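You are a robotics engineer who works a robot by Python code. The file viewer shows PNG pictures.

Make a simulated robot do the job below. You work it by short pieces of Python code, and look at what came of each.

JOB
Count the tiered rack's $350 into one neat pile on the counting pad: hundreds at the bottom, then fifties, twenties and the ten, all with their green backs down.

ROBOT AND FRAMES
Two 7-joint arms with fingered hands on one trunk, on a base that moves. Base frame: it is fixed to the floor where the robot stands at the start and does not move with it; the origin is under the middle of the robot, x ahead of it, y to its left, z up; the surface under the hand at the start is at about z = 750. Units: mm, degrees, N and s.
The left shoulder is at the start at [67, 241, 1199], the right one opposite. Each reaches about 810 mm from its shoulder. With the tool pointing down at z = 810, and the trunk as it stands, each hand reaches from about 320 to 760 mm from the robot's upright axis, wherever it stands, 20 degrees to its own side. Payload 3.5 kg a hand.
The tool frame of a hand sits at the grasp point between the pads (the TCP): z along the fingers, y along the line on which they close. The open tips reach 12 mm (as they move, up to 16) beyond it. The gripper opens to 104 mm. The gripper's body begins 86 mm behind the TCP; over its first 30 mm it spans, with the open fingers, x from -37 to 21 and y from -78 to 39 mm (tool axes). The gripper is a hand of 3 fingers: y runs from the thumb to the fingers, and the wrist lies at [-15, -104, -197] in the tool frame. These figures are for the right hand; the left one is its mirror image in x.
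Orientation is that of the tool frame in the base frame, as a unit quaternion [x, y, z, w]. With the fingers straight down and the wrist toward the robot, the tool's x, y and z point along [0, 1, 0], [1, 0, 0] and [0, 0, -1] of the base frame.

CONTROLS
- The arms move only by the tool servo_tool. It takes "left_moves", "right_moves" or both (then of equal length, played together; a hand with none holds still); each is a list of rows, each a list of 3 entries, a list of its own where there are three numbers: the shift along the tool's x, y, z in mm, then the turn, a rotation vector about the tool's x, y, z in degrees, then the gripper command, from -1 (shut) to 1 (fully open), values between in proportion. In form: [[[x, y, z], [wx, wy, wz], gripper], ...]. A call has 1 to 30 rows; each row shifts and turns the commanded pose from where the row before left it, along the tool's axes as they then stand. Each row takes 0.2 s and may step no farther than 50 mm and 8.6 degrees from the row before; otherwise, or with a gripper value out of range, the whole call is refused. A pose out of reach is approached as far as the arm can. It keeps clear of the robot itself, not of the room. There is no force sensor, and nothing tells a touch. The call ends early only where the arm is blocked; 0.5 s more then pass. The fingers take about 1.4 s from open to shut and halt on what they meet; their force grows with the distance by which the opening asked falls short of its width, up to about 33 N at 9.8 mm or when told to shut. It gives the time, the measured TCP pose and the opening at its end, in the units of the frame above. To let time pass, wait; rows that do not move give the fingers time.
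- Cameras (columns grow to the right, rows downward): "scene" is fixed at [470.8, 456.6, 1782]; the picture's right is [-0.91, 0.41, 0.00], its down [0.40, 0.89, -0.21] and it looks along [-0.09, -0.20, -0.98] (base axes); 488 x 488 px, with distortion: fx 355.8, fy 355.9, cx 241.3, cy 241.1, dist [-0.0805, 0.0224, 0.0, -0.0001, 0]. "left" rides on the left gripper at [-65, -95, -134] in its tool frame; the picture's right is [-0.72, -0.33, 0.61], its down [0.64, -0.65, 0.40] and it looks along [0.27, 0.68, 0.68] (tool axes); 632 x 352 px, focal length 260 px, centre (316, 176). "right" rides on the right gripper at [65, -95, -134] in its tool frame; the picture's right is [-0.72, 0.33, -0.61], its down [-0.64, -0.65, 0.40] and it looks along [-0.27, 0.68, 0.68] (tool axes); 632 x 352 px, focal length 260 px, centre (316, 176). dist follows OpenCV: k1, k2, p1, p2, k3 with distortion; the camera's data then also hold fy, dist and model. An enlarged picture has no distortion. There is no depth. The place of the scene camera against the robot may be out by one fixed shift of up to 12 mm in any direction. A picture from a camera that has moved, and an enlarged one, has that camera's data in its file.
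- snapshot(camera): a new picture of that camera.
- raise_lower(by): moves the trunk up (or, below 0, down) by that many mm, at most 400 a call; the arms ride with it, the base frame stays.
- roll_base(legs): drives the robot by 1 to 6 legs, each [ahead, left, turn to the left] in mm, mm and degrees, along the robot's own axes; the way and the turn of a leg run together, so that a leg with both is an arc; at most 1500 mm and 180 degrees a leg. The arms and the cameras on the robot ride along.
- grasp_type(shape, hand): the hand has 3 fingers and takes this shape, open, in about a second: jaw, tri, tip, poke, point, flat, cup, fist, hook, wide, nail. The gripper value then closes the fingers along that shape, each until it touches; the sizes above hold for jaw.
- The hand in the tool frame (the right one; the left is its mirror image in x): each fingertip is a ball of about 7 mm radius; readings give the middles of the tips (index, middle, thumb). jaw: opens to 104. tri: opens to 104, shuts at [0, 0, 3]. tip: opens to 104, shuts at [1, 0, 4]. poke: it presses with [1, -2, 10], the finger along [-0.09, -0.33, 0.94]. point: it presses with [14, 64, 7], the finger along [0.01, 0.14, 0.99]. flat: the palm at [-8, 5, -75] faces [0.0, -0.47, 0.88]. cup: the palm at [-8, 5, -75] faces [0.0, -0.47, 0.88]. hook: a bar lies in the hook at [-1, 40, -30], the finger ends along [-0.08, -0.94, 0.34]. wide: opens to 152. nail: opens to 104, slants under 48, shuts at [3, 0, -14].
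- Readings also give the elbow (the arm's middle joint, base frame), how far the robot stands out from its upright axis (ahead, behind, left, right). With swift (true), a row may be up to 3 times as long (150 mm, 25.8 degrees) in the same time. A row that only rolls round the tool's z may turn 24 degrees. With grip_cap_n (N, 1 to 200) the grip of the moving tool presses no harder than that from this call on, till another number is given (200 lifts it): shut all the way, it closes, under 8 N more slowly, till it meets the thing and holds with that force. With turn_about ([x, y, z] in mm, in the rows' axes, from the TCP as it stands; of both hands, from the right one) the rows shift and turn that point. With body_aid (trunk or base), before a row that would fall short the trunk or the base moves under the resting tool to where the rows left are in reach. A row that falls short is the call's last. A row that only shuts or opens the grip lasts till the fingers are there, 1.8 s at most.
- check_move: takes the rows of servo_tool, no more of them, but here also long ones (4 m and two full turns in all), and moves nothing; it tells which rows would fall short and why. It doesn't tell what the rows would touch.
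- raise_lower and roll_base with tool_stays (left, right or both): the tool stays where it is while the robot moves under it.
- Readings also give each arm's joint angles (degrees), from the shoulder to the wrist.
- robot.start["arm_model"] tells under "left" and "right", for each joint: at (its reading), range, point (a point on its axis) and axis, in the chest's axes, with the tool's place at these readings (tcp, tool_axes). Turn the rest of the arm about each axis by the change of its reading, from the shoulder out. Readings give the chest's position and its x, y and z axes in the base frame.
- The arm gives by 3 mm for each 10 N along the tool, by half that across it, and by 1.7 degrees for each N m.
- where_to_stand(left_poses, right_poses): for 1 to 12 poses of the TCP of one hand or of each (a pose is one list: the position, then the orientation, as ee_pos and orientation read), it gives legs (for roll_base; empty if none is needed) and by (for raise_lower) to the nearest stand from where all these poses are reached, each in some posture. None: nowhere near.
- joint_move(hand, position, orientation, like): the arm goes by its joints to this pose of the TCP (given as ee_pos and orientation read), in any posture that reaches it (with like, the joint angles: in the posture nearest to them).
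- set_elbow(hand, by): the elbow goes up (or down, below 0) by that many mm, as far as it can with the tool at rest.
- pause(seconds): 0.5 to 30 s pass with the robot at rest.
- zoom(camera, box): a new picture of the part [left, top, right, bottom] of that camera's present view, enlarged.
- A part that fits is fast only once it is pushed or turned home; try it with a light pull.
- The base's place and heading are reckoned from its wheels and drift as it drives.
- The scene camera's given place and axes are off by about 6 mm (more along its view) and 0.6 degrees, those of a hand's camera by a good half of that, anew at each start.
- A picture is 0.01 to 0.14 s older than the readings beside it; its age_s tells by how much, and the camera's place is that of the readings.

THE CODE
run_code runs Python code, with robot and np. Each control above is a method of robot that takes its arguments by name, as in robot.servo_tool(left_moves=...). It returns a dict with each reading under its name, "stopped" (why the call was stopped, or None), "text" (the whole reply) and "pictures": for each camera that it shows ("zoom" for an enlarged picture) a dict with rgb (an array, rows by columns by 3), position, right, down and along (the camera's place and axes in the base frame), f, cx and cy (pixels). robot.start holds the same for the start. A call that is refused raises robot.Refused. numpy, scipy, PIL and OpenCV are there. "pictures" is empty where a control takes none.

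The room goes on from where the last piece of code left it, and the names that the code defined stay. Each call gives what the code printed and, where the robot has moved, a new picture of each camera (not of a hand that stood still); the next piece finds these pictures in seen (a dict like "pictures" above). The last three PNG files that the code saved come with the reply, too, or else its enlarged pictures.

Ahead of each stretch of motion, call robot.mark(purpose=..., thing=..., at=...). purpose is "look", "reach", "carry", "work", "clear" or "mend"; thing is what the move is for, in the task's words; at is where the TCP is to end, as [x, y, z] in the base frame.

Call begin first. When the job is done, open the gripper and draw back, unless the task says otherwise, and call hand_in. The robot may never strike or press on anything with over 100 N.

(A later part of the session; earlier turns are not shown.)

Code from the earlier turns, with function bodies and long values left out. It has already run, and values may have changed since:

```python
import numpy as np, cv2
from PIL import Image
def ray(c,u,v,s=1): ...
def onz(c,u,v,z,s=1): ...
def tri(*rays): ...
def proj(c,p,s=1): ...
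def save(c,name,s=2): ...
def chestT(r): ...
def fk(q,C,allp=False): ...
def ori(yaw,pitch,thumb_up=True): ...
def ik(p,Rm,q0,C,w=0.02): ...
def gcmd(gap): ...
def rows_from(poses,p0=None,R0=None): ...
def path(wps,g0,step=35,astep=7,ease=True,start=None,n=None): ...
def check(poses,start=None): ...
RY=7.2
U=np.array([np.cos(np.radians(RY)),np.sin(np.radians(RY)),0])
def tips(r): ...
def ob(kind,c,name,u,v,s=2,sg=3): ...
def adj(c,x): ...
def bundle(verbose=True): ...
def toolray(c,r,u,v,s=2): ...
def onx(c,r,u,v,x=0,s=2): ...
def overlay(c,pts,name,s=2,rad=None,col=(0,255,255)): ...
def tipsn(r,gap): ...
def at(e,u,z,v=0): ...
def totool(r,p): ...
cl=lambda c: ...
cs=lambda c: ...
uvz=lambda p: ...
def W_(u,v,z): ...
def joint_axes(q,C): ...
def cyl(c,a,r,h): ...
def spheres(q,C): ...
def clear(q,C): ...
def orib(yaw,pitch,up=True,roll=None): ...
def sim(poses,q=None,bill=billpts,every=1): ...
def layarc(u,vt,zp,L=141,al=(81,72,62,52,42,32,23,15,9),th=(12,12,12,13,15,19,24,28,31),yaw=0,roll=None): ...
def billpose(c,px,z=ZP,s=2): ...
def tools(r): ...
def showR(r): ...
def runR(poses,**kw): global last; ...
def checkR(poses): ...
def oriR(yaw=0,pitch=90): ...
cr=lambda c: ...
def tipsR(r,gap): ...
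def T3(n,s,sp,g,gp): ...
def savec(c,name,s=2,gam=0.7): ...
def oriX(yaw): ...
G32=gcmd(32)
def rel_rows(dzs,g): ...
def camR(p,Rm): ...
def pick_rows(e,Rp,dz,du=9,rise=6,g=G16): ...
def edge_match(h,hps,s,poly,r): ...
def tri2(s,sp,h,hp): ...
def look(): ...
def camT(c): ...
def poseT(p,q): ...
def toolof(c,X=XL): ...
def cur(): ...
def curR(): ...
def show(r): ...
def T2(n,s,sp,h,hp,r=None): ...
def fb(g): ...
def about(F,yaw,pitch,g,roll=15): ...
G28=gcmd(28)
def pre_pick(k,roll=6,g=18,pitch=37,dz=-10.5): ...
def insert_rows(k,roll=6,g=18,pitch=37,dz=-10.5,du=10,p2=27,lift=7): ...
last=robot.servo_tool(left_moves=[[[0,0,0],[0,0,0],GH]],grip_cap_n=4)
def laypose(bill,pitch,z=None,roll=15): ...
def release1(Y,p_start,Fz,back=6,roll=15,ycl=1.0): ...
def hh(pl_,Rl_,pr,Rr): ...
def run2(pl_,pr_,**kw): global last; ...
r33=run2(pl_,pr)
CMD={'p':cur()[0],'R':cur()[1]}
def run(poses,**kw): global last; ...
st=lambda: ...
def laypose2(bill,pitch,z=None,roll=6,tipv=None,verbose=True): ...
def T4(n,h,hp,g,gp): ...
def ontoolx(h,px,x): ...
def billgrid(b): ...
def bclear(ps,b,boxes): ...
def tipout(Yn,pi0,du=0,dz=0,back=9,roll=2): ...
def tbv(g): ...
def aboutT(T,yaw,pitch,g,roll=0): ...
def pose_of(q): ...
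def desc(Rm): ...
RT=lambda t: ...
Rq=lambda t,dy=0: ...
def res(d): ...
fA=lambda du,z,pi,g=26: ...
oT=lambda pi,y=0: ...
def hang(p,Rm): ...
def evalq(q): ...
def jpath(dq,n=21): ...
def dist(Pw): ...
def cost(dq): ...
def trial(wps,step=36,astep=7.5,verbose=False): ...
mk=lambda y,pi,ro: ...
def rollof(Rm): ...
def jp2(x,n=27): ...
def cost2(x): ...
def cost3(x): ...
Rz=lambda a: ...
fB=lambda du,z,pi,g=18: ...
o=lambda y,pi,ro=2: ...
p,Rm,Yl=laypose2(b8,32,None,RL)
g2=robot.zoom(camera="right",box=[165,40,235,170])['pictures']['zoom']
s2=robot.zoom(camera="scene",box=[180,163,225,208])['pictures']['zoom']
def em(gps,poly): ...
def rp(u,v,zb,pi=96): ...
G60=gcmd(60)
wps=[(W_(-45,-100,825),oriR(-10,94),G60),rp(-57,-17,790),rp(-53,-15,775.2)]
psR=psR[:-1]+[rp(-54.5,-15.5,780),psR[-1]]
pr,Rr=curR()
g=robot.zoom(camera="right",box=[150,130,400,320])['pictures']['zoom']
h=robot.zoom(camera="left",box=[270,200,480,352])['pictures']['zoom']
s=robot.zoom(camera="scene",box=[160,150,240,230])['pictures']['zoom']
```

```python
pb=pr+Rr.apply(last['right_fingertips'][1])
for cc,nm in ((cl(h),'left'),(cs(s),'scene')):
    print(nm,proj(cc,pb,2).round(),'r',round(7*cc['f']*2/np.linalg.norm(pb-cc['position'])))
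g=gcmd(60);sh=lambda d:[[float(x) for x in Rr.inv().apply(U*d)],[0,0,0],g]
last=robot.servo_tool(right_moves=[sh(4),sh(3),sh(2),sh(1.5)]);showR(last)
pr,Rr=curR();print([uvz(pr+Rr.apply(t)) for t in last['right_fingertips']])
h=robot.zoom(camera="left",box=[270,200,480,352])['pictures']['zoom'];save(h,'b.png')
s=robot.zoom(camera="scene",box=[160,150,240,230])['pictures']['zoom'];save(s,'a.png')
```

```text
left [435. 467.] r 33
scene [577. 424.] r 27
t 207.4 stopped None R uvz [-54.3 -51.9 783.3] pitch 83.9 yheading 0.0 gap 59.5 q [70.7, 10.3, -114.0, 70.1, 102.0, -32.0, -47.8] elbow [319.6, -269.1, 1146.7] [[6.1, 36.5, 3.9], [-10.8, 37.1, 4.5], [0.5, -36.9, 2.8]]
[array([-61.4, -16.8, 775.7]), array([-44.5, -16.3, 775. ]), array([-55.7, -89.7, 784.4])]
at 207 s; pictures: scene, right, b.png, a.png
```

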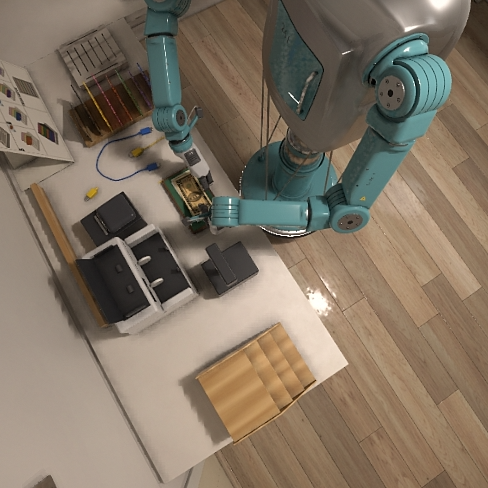

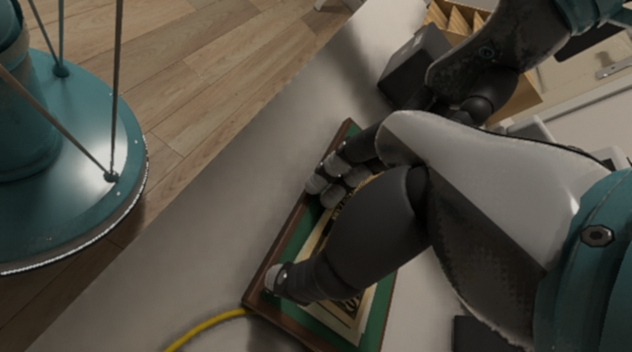

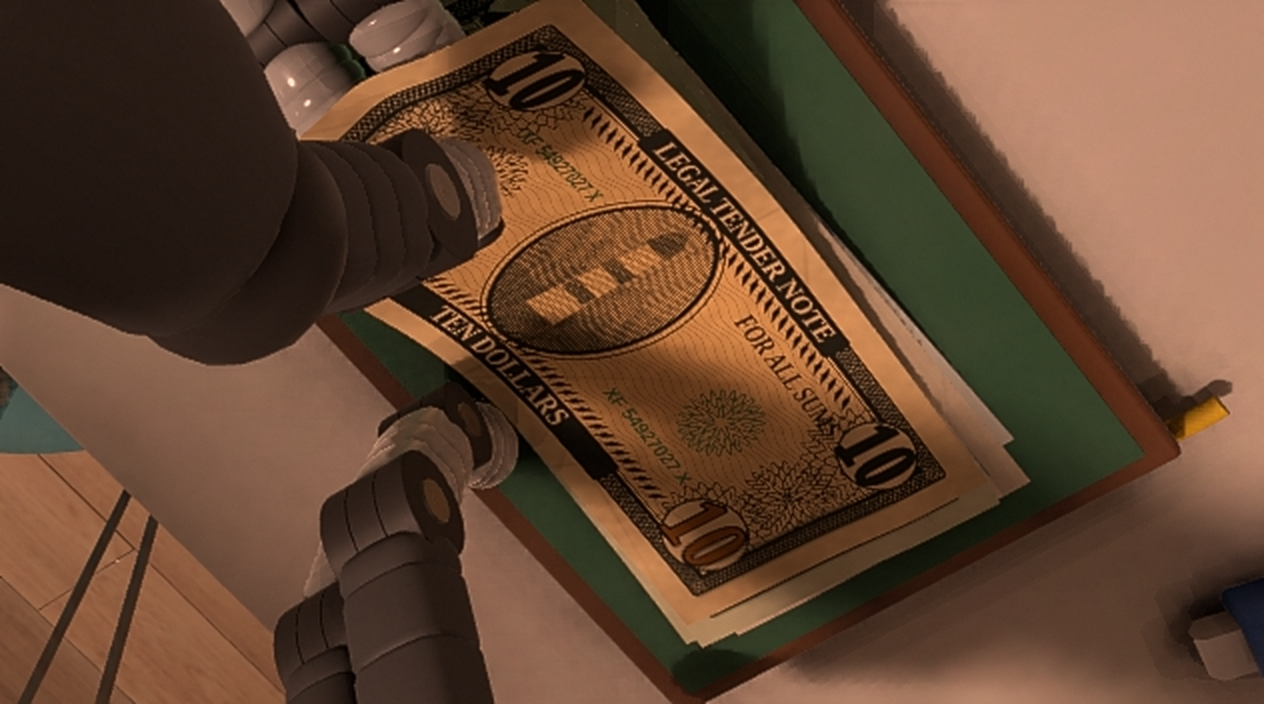

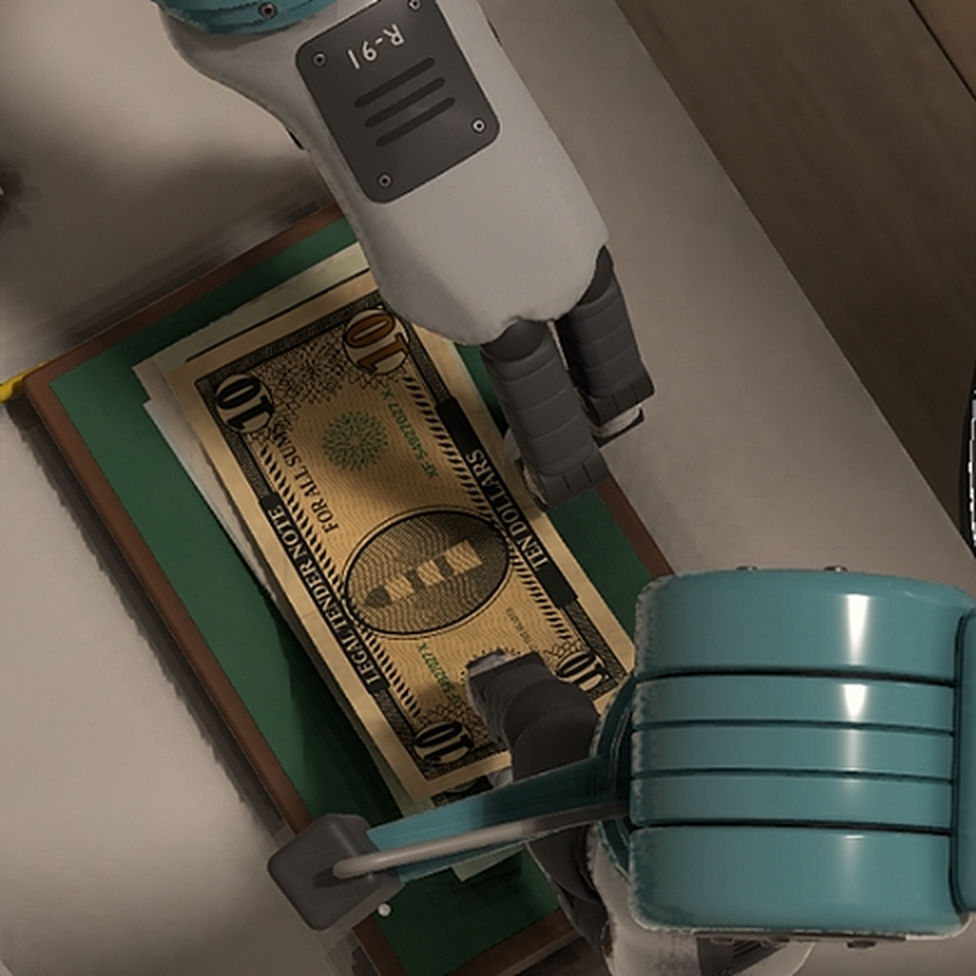

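```python
for n,px,z in [('ten back',(989,481),769.5),('ten front',(692,622),768.5),('T2 back',(1001,503),768),('T2 front',(701,647),767.5),('T1 front',(690,642),767.5),('F1 back',(1029,481),767),('F1 front',(737,634),766.5),('H back',(1013,440),766.5)]:
    print(n,uvz(onz(cl(h),*px,z,2)))
for n,px,z in [('ten back',(171,377),769.5),('T2 back',(156,357),768),('F1 back',(133,366),767),('H back',(145,403),766.5)]:
    print(n,uvz(onz(cs(s),*px,z,2)))
h2=robot.zoom(camera="left",box=[355,270,455,352])['pictures']['zoom'];save(h2,'b.png')
```

```text
ten back [ 24.9 -84.  769.5]
ten front [-40.2 -80.7 768.5]
T2 back [ 23.8 -91.3 768. ]
T2 front [-43.  -88.1 767.5]
T1 front [-44.  -85.7 767.5]
F1 back [ 30.5 -90.9 767. ]
F1 front [-35.6 -90.5 766.5]
H back [ 33.  -81.5 766.5]
ten back [ 25.7 -82.9 769.5]
T2 back [ 26.2 -90.3 768. ]
F1 back [ 32.4 -91.7 767. ]
H back [ 34.7 -81.6 766.5]
at 207 s; pictures: b.png
```

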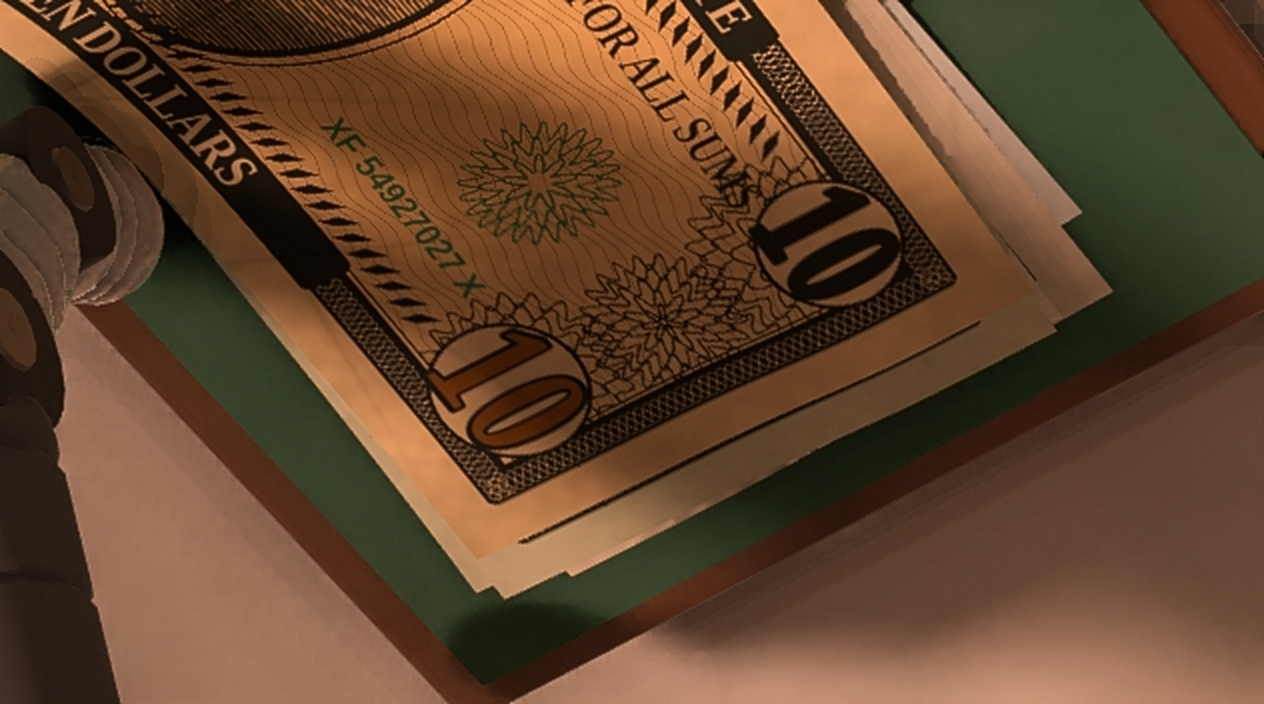

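```python
mv=lambda d:[[float(x) for x in Rr.inv().apply(d)],[0,0,0],g]
last=robot.servo_tool(right_moves=[mv(U*1.2+np.array([0,0,-0.6])),mv(U*1.1)]);showR(last)
pr,Rr=curR();print([uvz(pr+Rr.apply(t)) for t in last['right_fingertips']])
h=robot.zoom(camera="left",box=[270,200,480,352])['pictures']['zoom'];save(h,'b.png')
s=robot.zoom(camera="scene",box=[160,150,240,230])['pictures']['zoom'];save(s,'a.png')
```

```text
t 208.1 stopped None R uvz [-51.9 -51.8 783. ] pitch 83.9 yheading 0.0 gap 59.5 q [70.3, 10.0, -113.6, 69.2, 102.3, -32.4, -48.7] elbow [318.5, -267.9, 1145.5] [[6.1, 36.5, 3.9], [-10.8, 37.1, 4.5], [0.5, -36.9, 2.8]]
[array([-58.5, -16. , 775.3]), array([-41.6, -15.4, 774.6]), array([-52.7, -88.8, 784. ])]
at 208 s; pictures: scene, b.png, a.png
```

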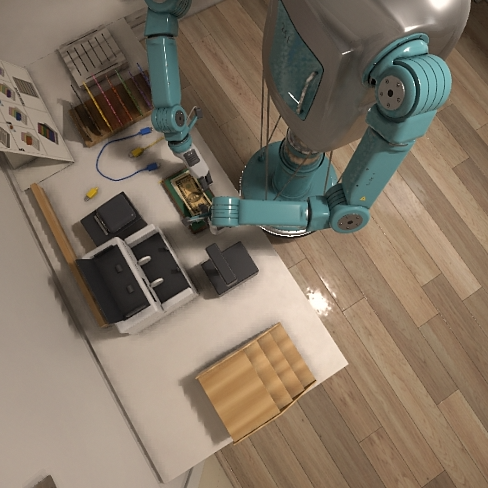

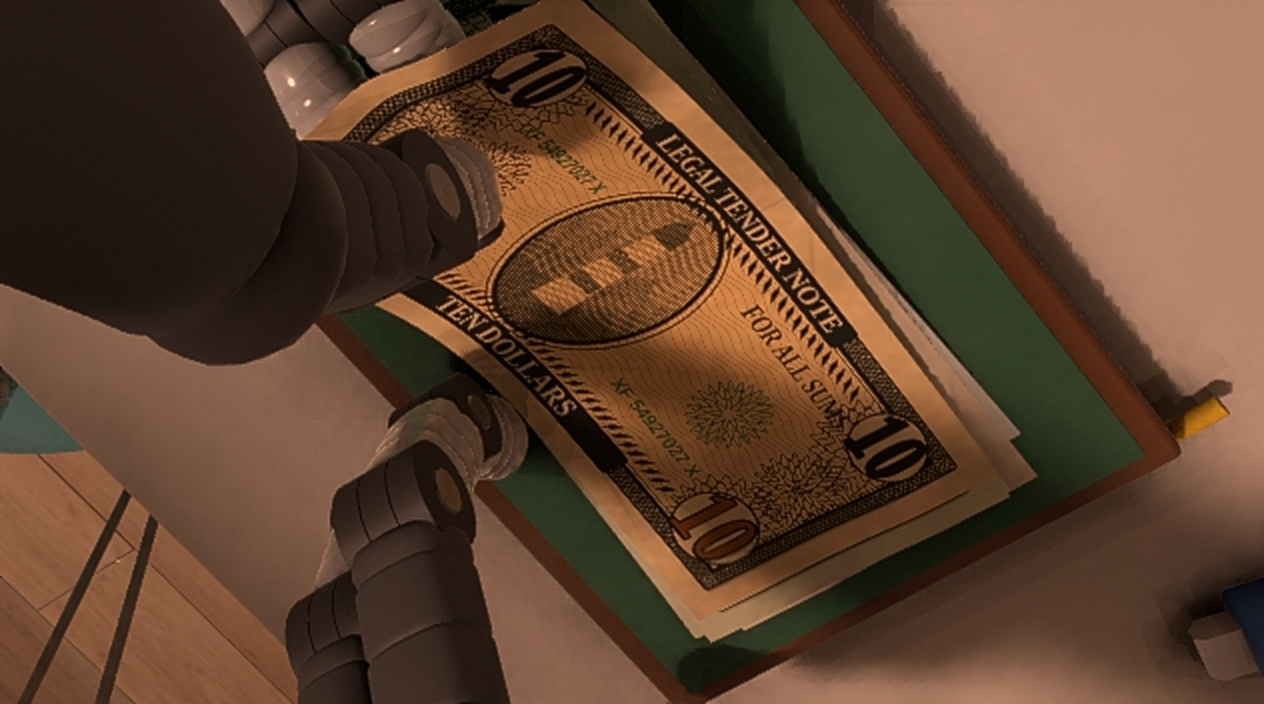

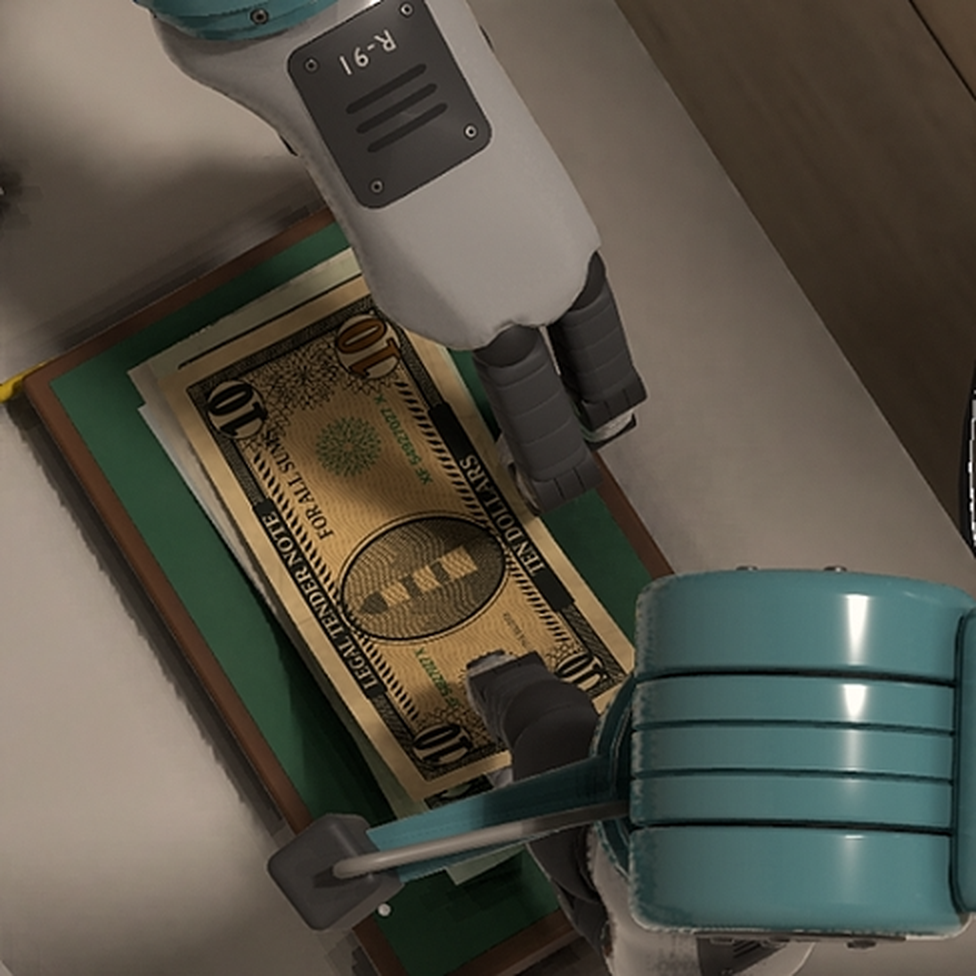

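```python
psL=tipout(Yl,35,du=1,dz=2.0,back=8)
psL+=path([(W_(-14,84,848),orib(RY-86,64,True,2),G32),(W_(-75,135,895),orib(RY-82,50,True,2),1.0)],G28,step=30,astep=7,start=psL[-1][:2])
pr,Rr=curR()
psR=[(pr-U*5,Rr,G60),(pr-U*12+np.array([0,0,5]),Rr,G60)]
psR+=path([(W_(-62,-75,825),oriR(-4,95),G60),(W_(-2,-182,872),oriX(48),1.0)],G60,start=psR[-1][:2],n=len(psL)-2)
sim(psL,bill=[])
rowsL=rows_from(psL,*st());rowsR=rows_from(psR,pr,Rr)
print(max(np.linalg.norm(r[1]) for r in rowsR),max(np.linalg.norm(r[0]) for r in rowsR),len(rowsL),len(rowsR))
print([uvz(x[0]).round() for x in psR])
print(robot.check_move(left_moves=rowsL,right_moves=rowsR)['text'][:300])
```

```text
F [ -3.7  58.3 798.8]
0 [ -0.7  53.  811.5] [ 21.  19. -30.  92.  32. -90. 131.] 0.0 (np.float64(43.9), 'fing', 'table') bill 0 
1 [ -0.1  50.1 813. ] [ 25.  17. -34.  91.  27. -96. 134.] 0.0 (np.float64(46.8), 'fing', 'table') bill 0 
2 [  0.4  47.6 813.7] [  28.   14.  -39.   88.   22. -101.  137.] 0.0 (np.float64(47.8), 'fing', 'table') bill 0 
3 [  0.6  46.3 813. ] [  32.   11.  -42.   84.   18. -106.  139.] 0.0 (np.float64(47.5), 'cam', 'counter') bill 0 
4 [  0.8  47.7 811.1] [  35.    8.  -46.   79.   14. -110.  140.] 0.0 (np.float64(44.2), 'cam', 'counter') bill 0 
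5 [  0.8  55.7 811.6] [  34.    9.  -46.   80.   14. -110.  140.] 0.0 (np.float64(42.6), 'cam', 'counter') bill 0 
6 [  0.8  65.7 814.1] [  34.   11.  -45.   82.   15. -111.  140.] 0.0 (np.float64(43.0), 'cam', 'counter') bill 0 
7 [ -3.2  71.3 826.2] [  32.   13.  -43.   88.   17. -112.  139.] 0.0 (np.float64(55.5), 'cam', 'counter') bill 0 
8 [-13.5  83.4 847.2] [  29.   18.  -39.   97.   21. -113.  138.] 0.0 (np.float64(51.7), 'back', 'panel') bill 0 
9 [-27.   96.8 864. ] [  25.   21.  -35.  106.   24. -114.  138.] 0.0 (np.float64(47.5), 'back', 'panel') bill 0 
10 [-43.8 111.2 878.8] [  20.   25.  -30.  113.   28. -114.  139.] 0.0 (np.float64(53.8), 'back', 'panel') bill 0 
11 [-63.8 126.8 890.5] [  14.   28.  -24.  121.   32. -113.  140.] 0.0 (np.float64(61.5), 'fing', 'dbase') bill 0 
12 [-75. 135. 895.] [  10.   30.  -21.  124.   34. -112.  140.] 0.0 (np.float64(65.3), 'fing', 'dbase') bill 0 
4.7069659500870475 24.208228706433136 13 13
[array([-57., -52., 783.]), array([-64., -52., 788.]), array([-64., -58., 800.]), array([-63., -70., 820.]), array([-60., -83., 831.]), array([-57., -96., 841.]), array([ -52., -109.,  849.]), array([ -45., -122.,  856.]), array([ -38., -135.,  862.]), array([ -29., -148.,  867.]), array([ -19., -162.,  870.]), array([  -8., -175.,  872.]), array([  -2., -182.,  872.])]
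every row is in reach
left fingertips at the last pose, as now bent (base frame): [[359.0, 206.0, 885.0], [342.0, 202.0, 885.0], [356.0, 190.0, 900.0]]
right fingertips at the last pose, as now bent (base frame): [[483.0, -72.0, 867.0], [497.0, -82.0, 867.0], [446.0, -136.0, 869.0]]
at 208 s; pictures: scene
```

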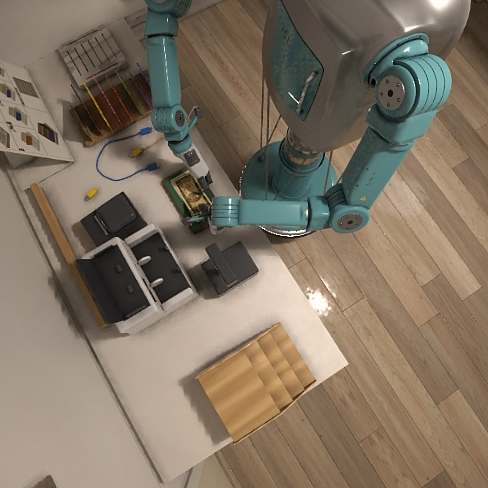

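```python
psR=psR[:2]+path([(W_(-62,-80,825),oriR(-4,95),G60),(W_(-2,-182,872),oriX(48),1.0)],G60,start=psR[1][:2],n=7)
psR+=[psR[-1]]*(len(psL)-len(psR))
rowsR=rows_from(psR,pr,Rr)
print(max(np.linalg.norm(r[1]) for r in rowsR),max(np.linalg.norm(r[0]) for r in rowsR))
robot.mark(purpose="clear",thing="ten",at=[float(x) for x in psL[-1][0]])
last=robot.servo_tool(left_moves=rowsL,right_moves=rowsR);show(last);showR(last)
CMD['p'],CMD['R']=cur()
s=robot.zoom(camera="scene",box=[150,150,240,240])['pictures']['zoom'];save(s,'a.png')
g=robot.zoom(camera="right",box=[60,0,300,200])['pictures']['zoom'];savec(g,'c.png')
h=robot.zoom(camera="left",box=[380,90,632,300])['pictures']['zoom'];save(h,'b.png')
```

```text
7.939545261703589 33.59974343351679
t 211.2 stopped None uvz [-75.4 134.3 895.2] pitch 49.9 yaw -81.9 xz -1.4 gap 92.9 q [10.9, 31.8, -22.2, 124.4, 36.1, -110.5, 141.8] tips [[-5.8, 53.7, 3.9], [11.1, 52.9, 4.2], [-0.2, -53.9, 2.7]]
t 211.2 stopped None R uvz [  -1.3 -183.2  871. ] pitch 89.5 yheading -42.1 gap 97.8 q [82.8, 37.2, -115.4, 95.8, 62.6, -23.4, 20.0] elbow [294.5, -401.1, 1217.7] [[5.7, 59.6, 3.5], [-11.8, 58.7, 3.9], [-0.2, -59.1, 1.5]]
at 214 s; pictures: scene, right, left, a.png, c.png, b.png
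```

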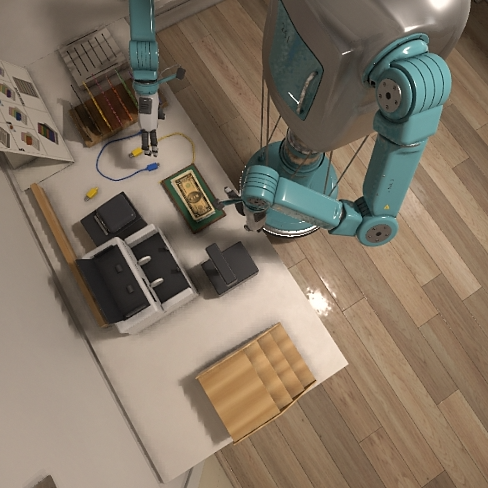

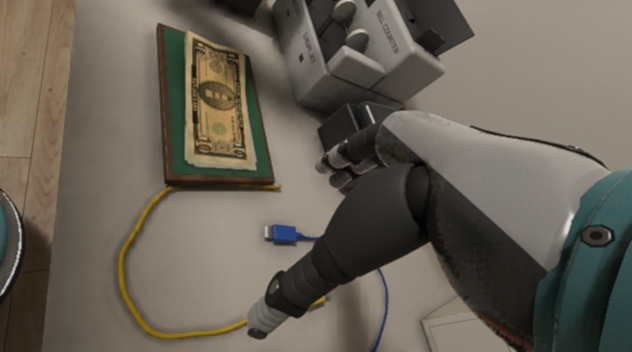

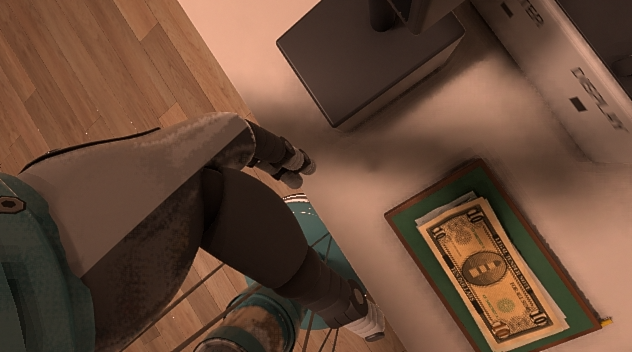

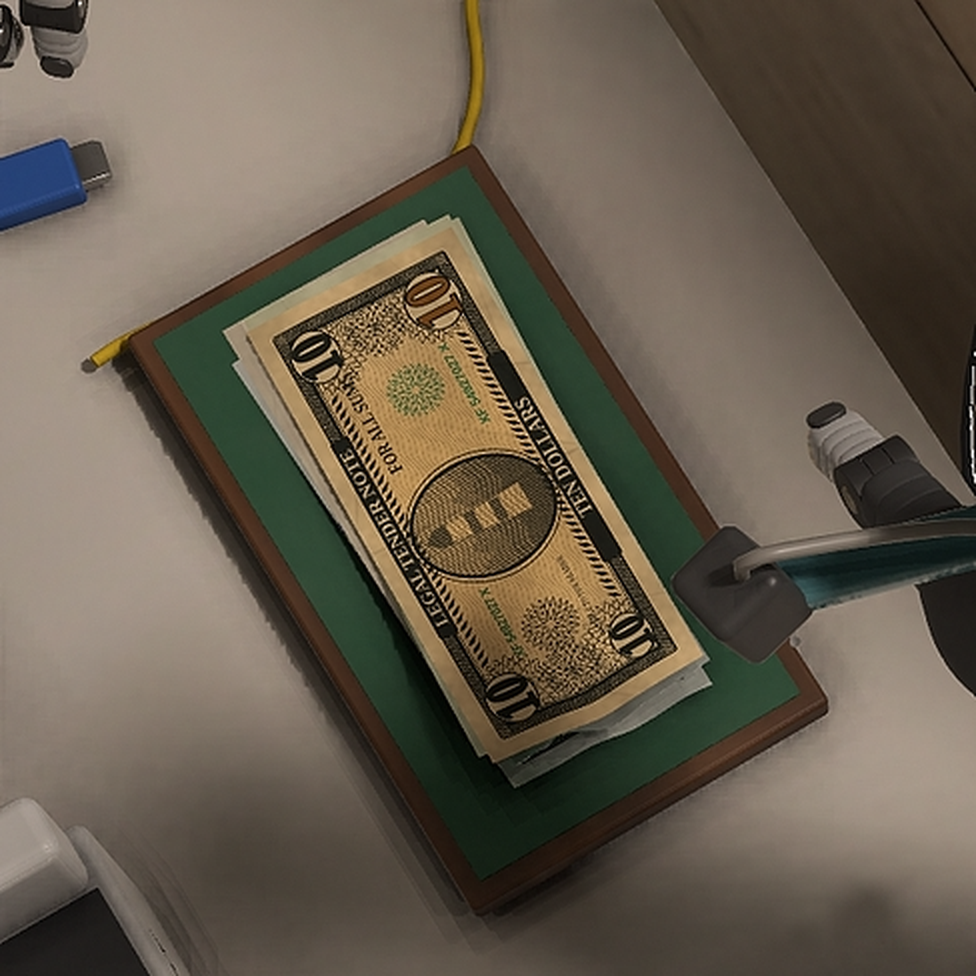

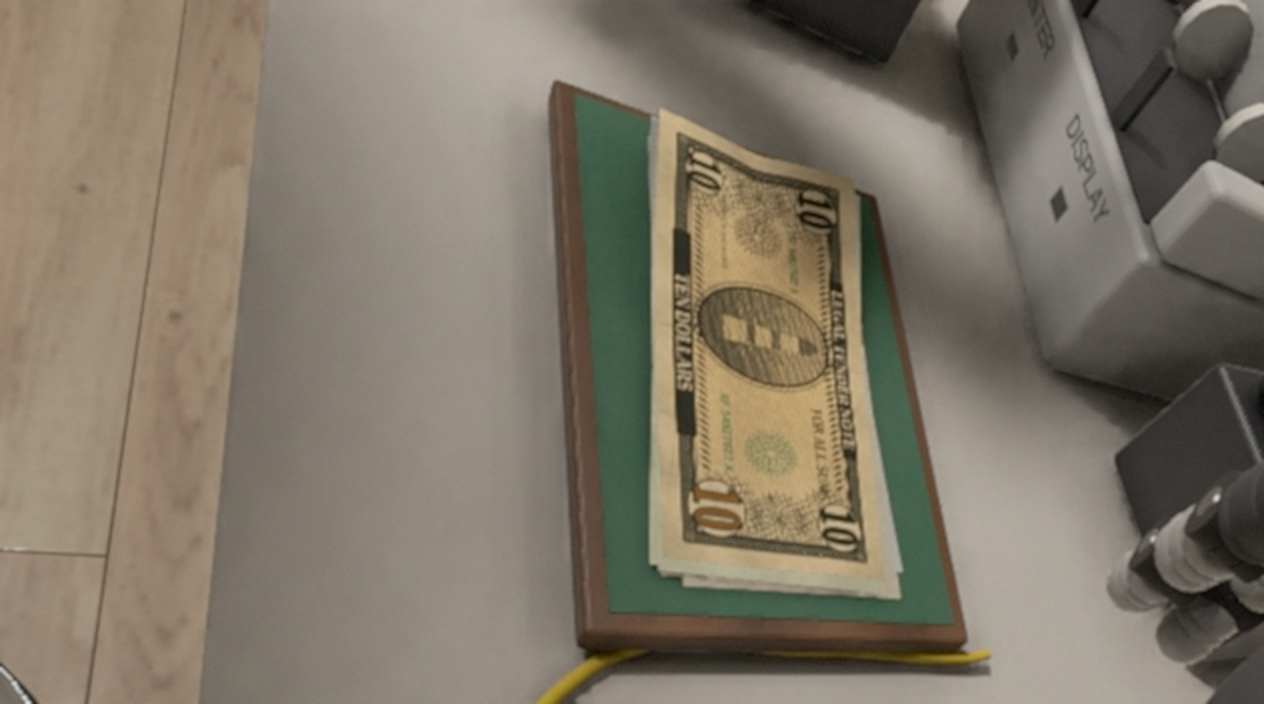

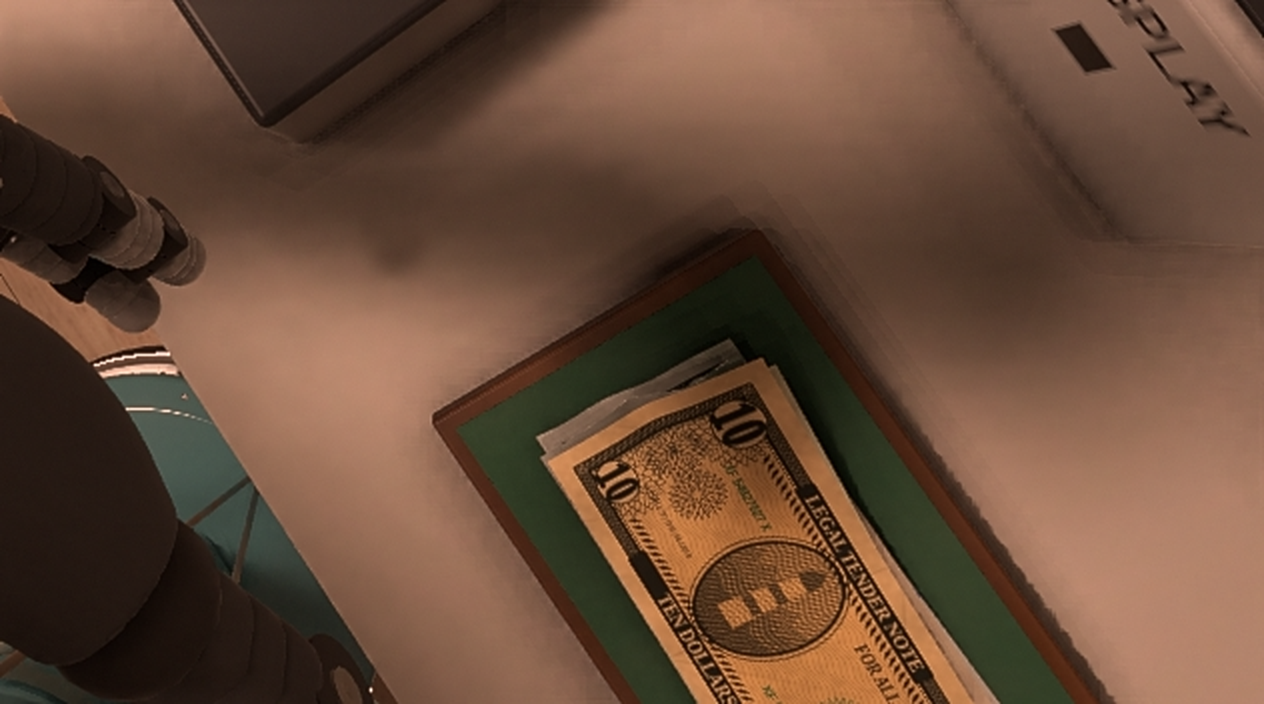

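```python
s2=robot.zoom(camera="scene",box=[150,150,240,240])['pictures']['zoom']
print('diff',np.abs(s2['rgb'].astype(int)-s['rgb'].astype(int)).mean())
T3('ten tip back',s,(248,331),g,(886,579));T3('ten tip front',s,(451,228),g,(657,558))
T3('ten held front',s,(705,654),g,(659,109));T3('ten held back',s,(494,762),g,(855,181))
for n,px,z in [('F1 back',(223,330),767),('H back',(233,364),766.5),('T2 front',(448,215),767.5),('T1 front',(459,218),767.5),('H held back',(515,787),783),('H held front',(711,686),783)]:
    print(n,uvz(onz(cs(s),*px,z,2)))
now=robot.snapshot(camera="scene")['pictures']['scene']['rgb'];st0=robot.start['pictures']['scene']['rgb']
Image.fromarray(np.hstack([st0,now])).resize((1952,976),Image.LANCZOS).save('a.png')
save(s2,'b.png')
r3_=robot.zoom(camera="scene",box=[190,315,330,450])['pictures']['zoom'];save(r3_,'c.png')
```

```text
diff 0.9383230314431604
ten tip back [ 27.9 -86.9 768.1] [0.1, 0.1]
ten tip front [-38.6 -84.5 765.5] [1.1, 1.1]
ten held front [-32.3  69.9 784.5] [0.3, 0.3]
ten held back [ 33.2  66.9 787.5] [0.0, 0.0]
F1 back [ 33.8 -91.5 767. ]
H back [ 36.4 -81.2 766.5]
T2 front [-38.6 -88.  767.5]
T1 front [-40.9 -85.5 767.5]
H held back [ 31.8  74.7 783. ]
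H held front [-28.8  78.2 783. ]
at 218 s; pictures: a.png, b.png, c.png
```

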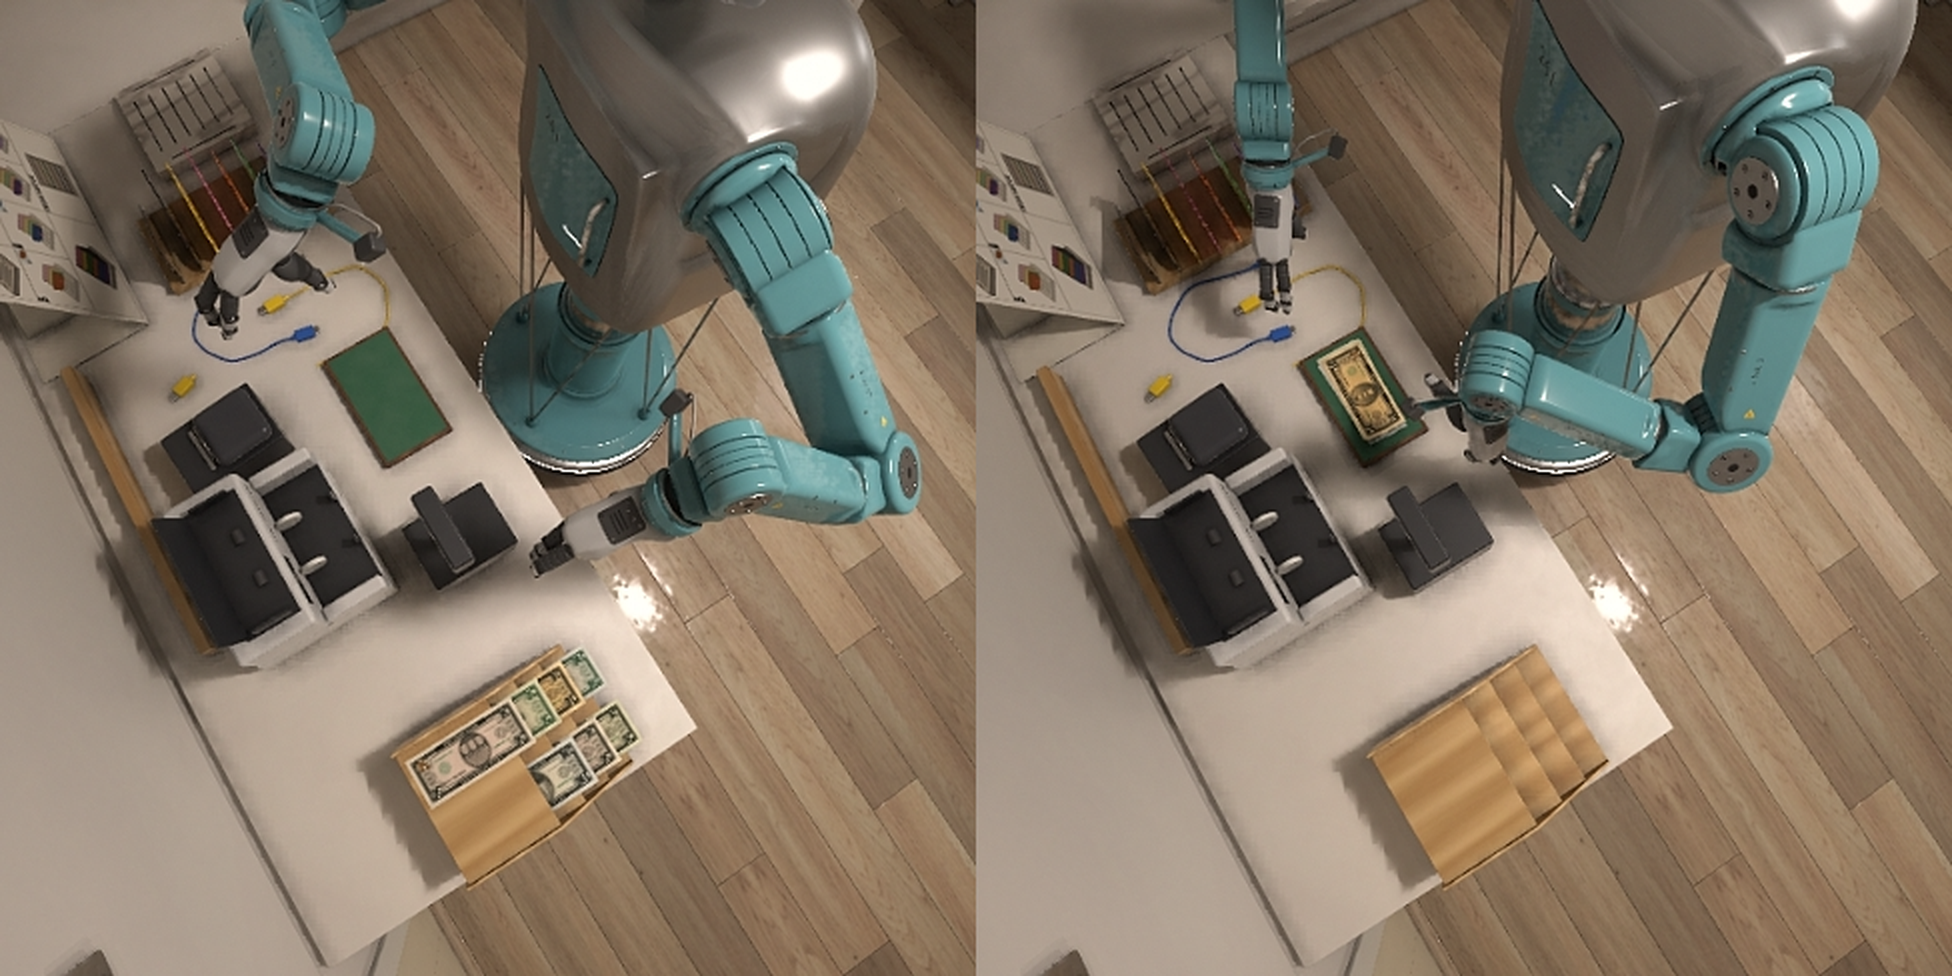

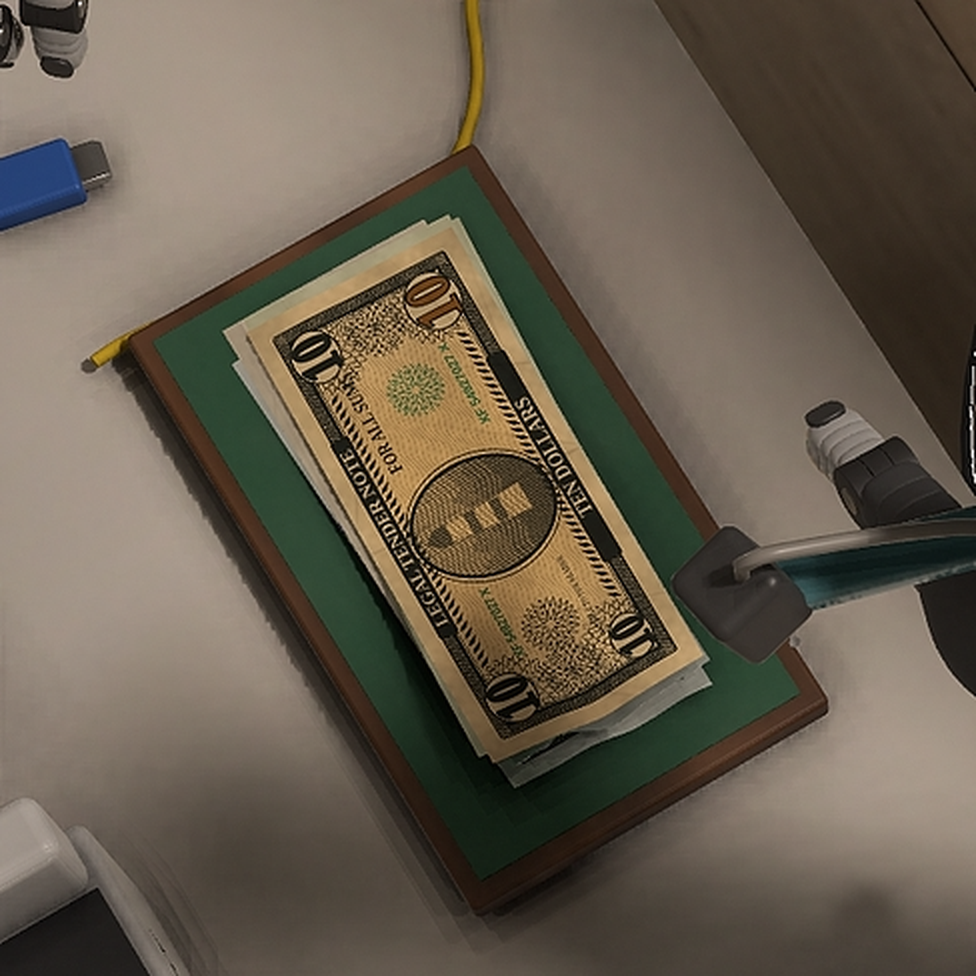

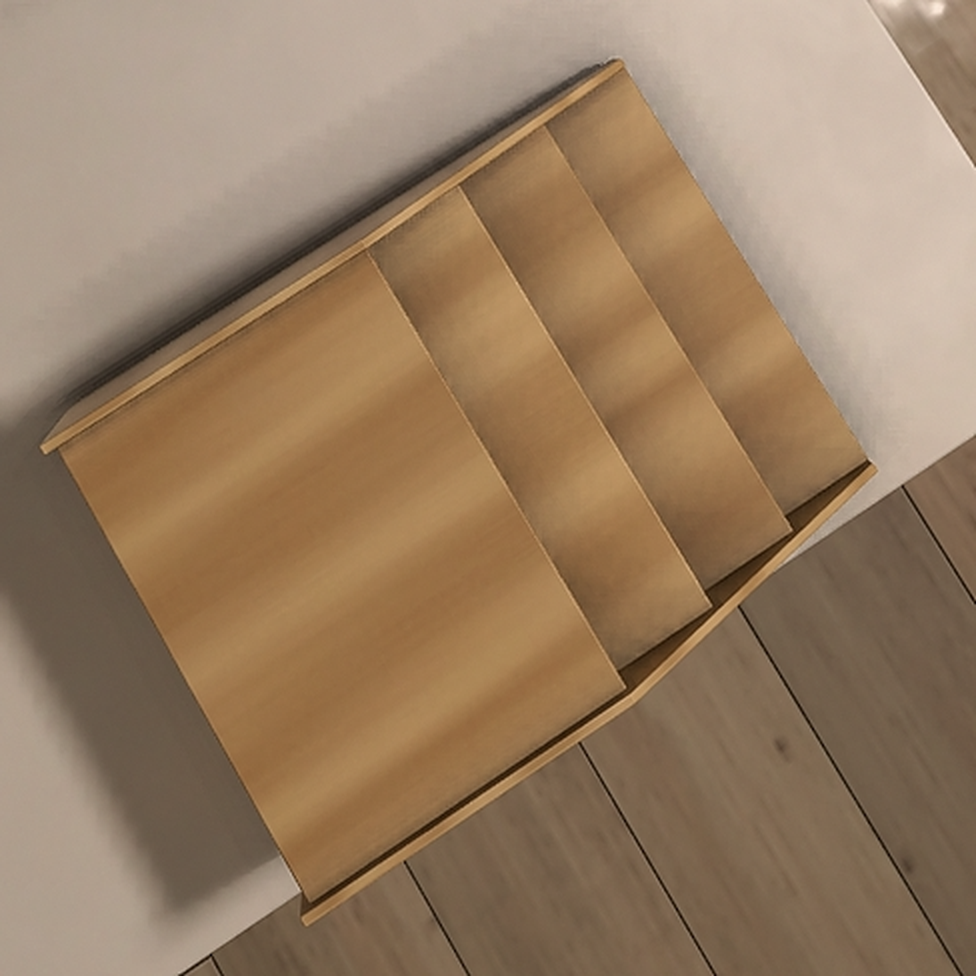

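Request:
hand_in()

```text
Handed in.
```

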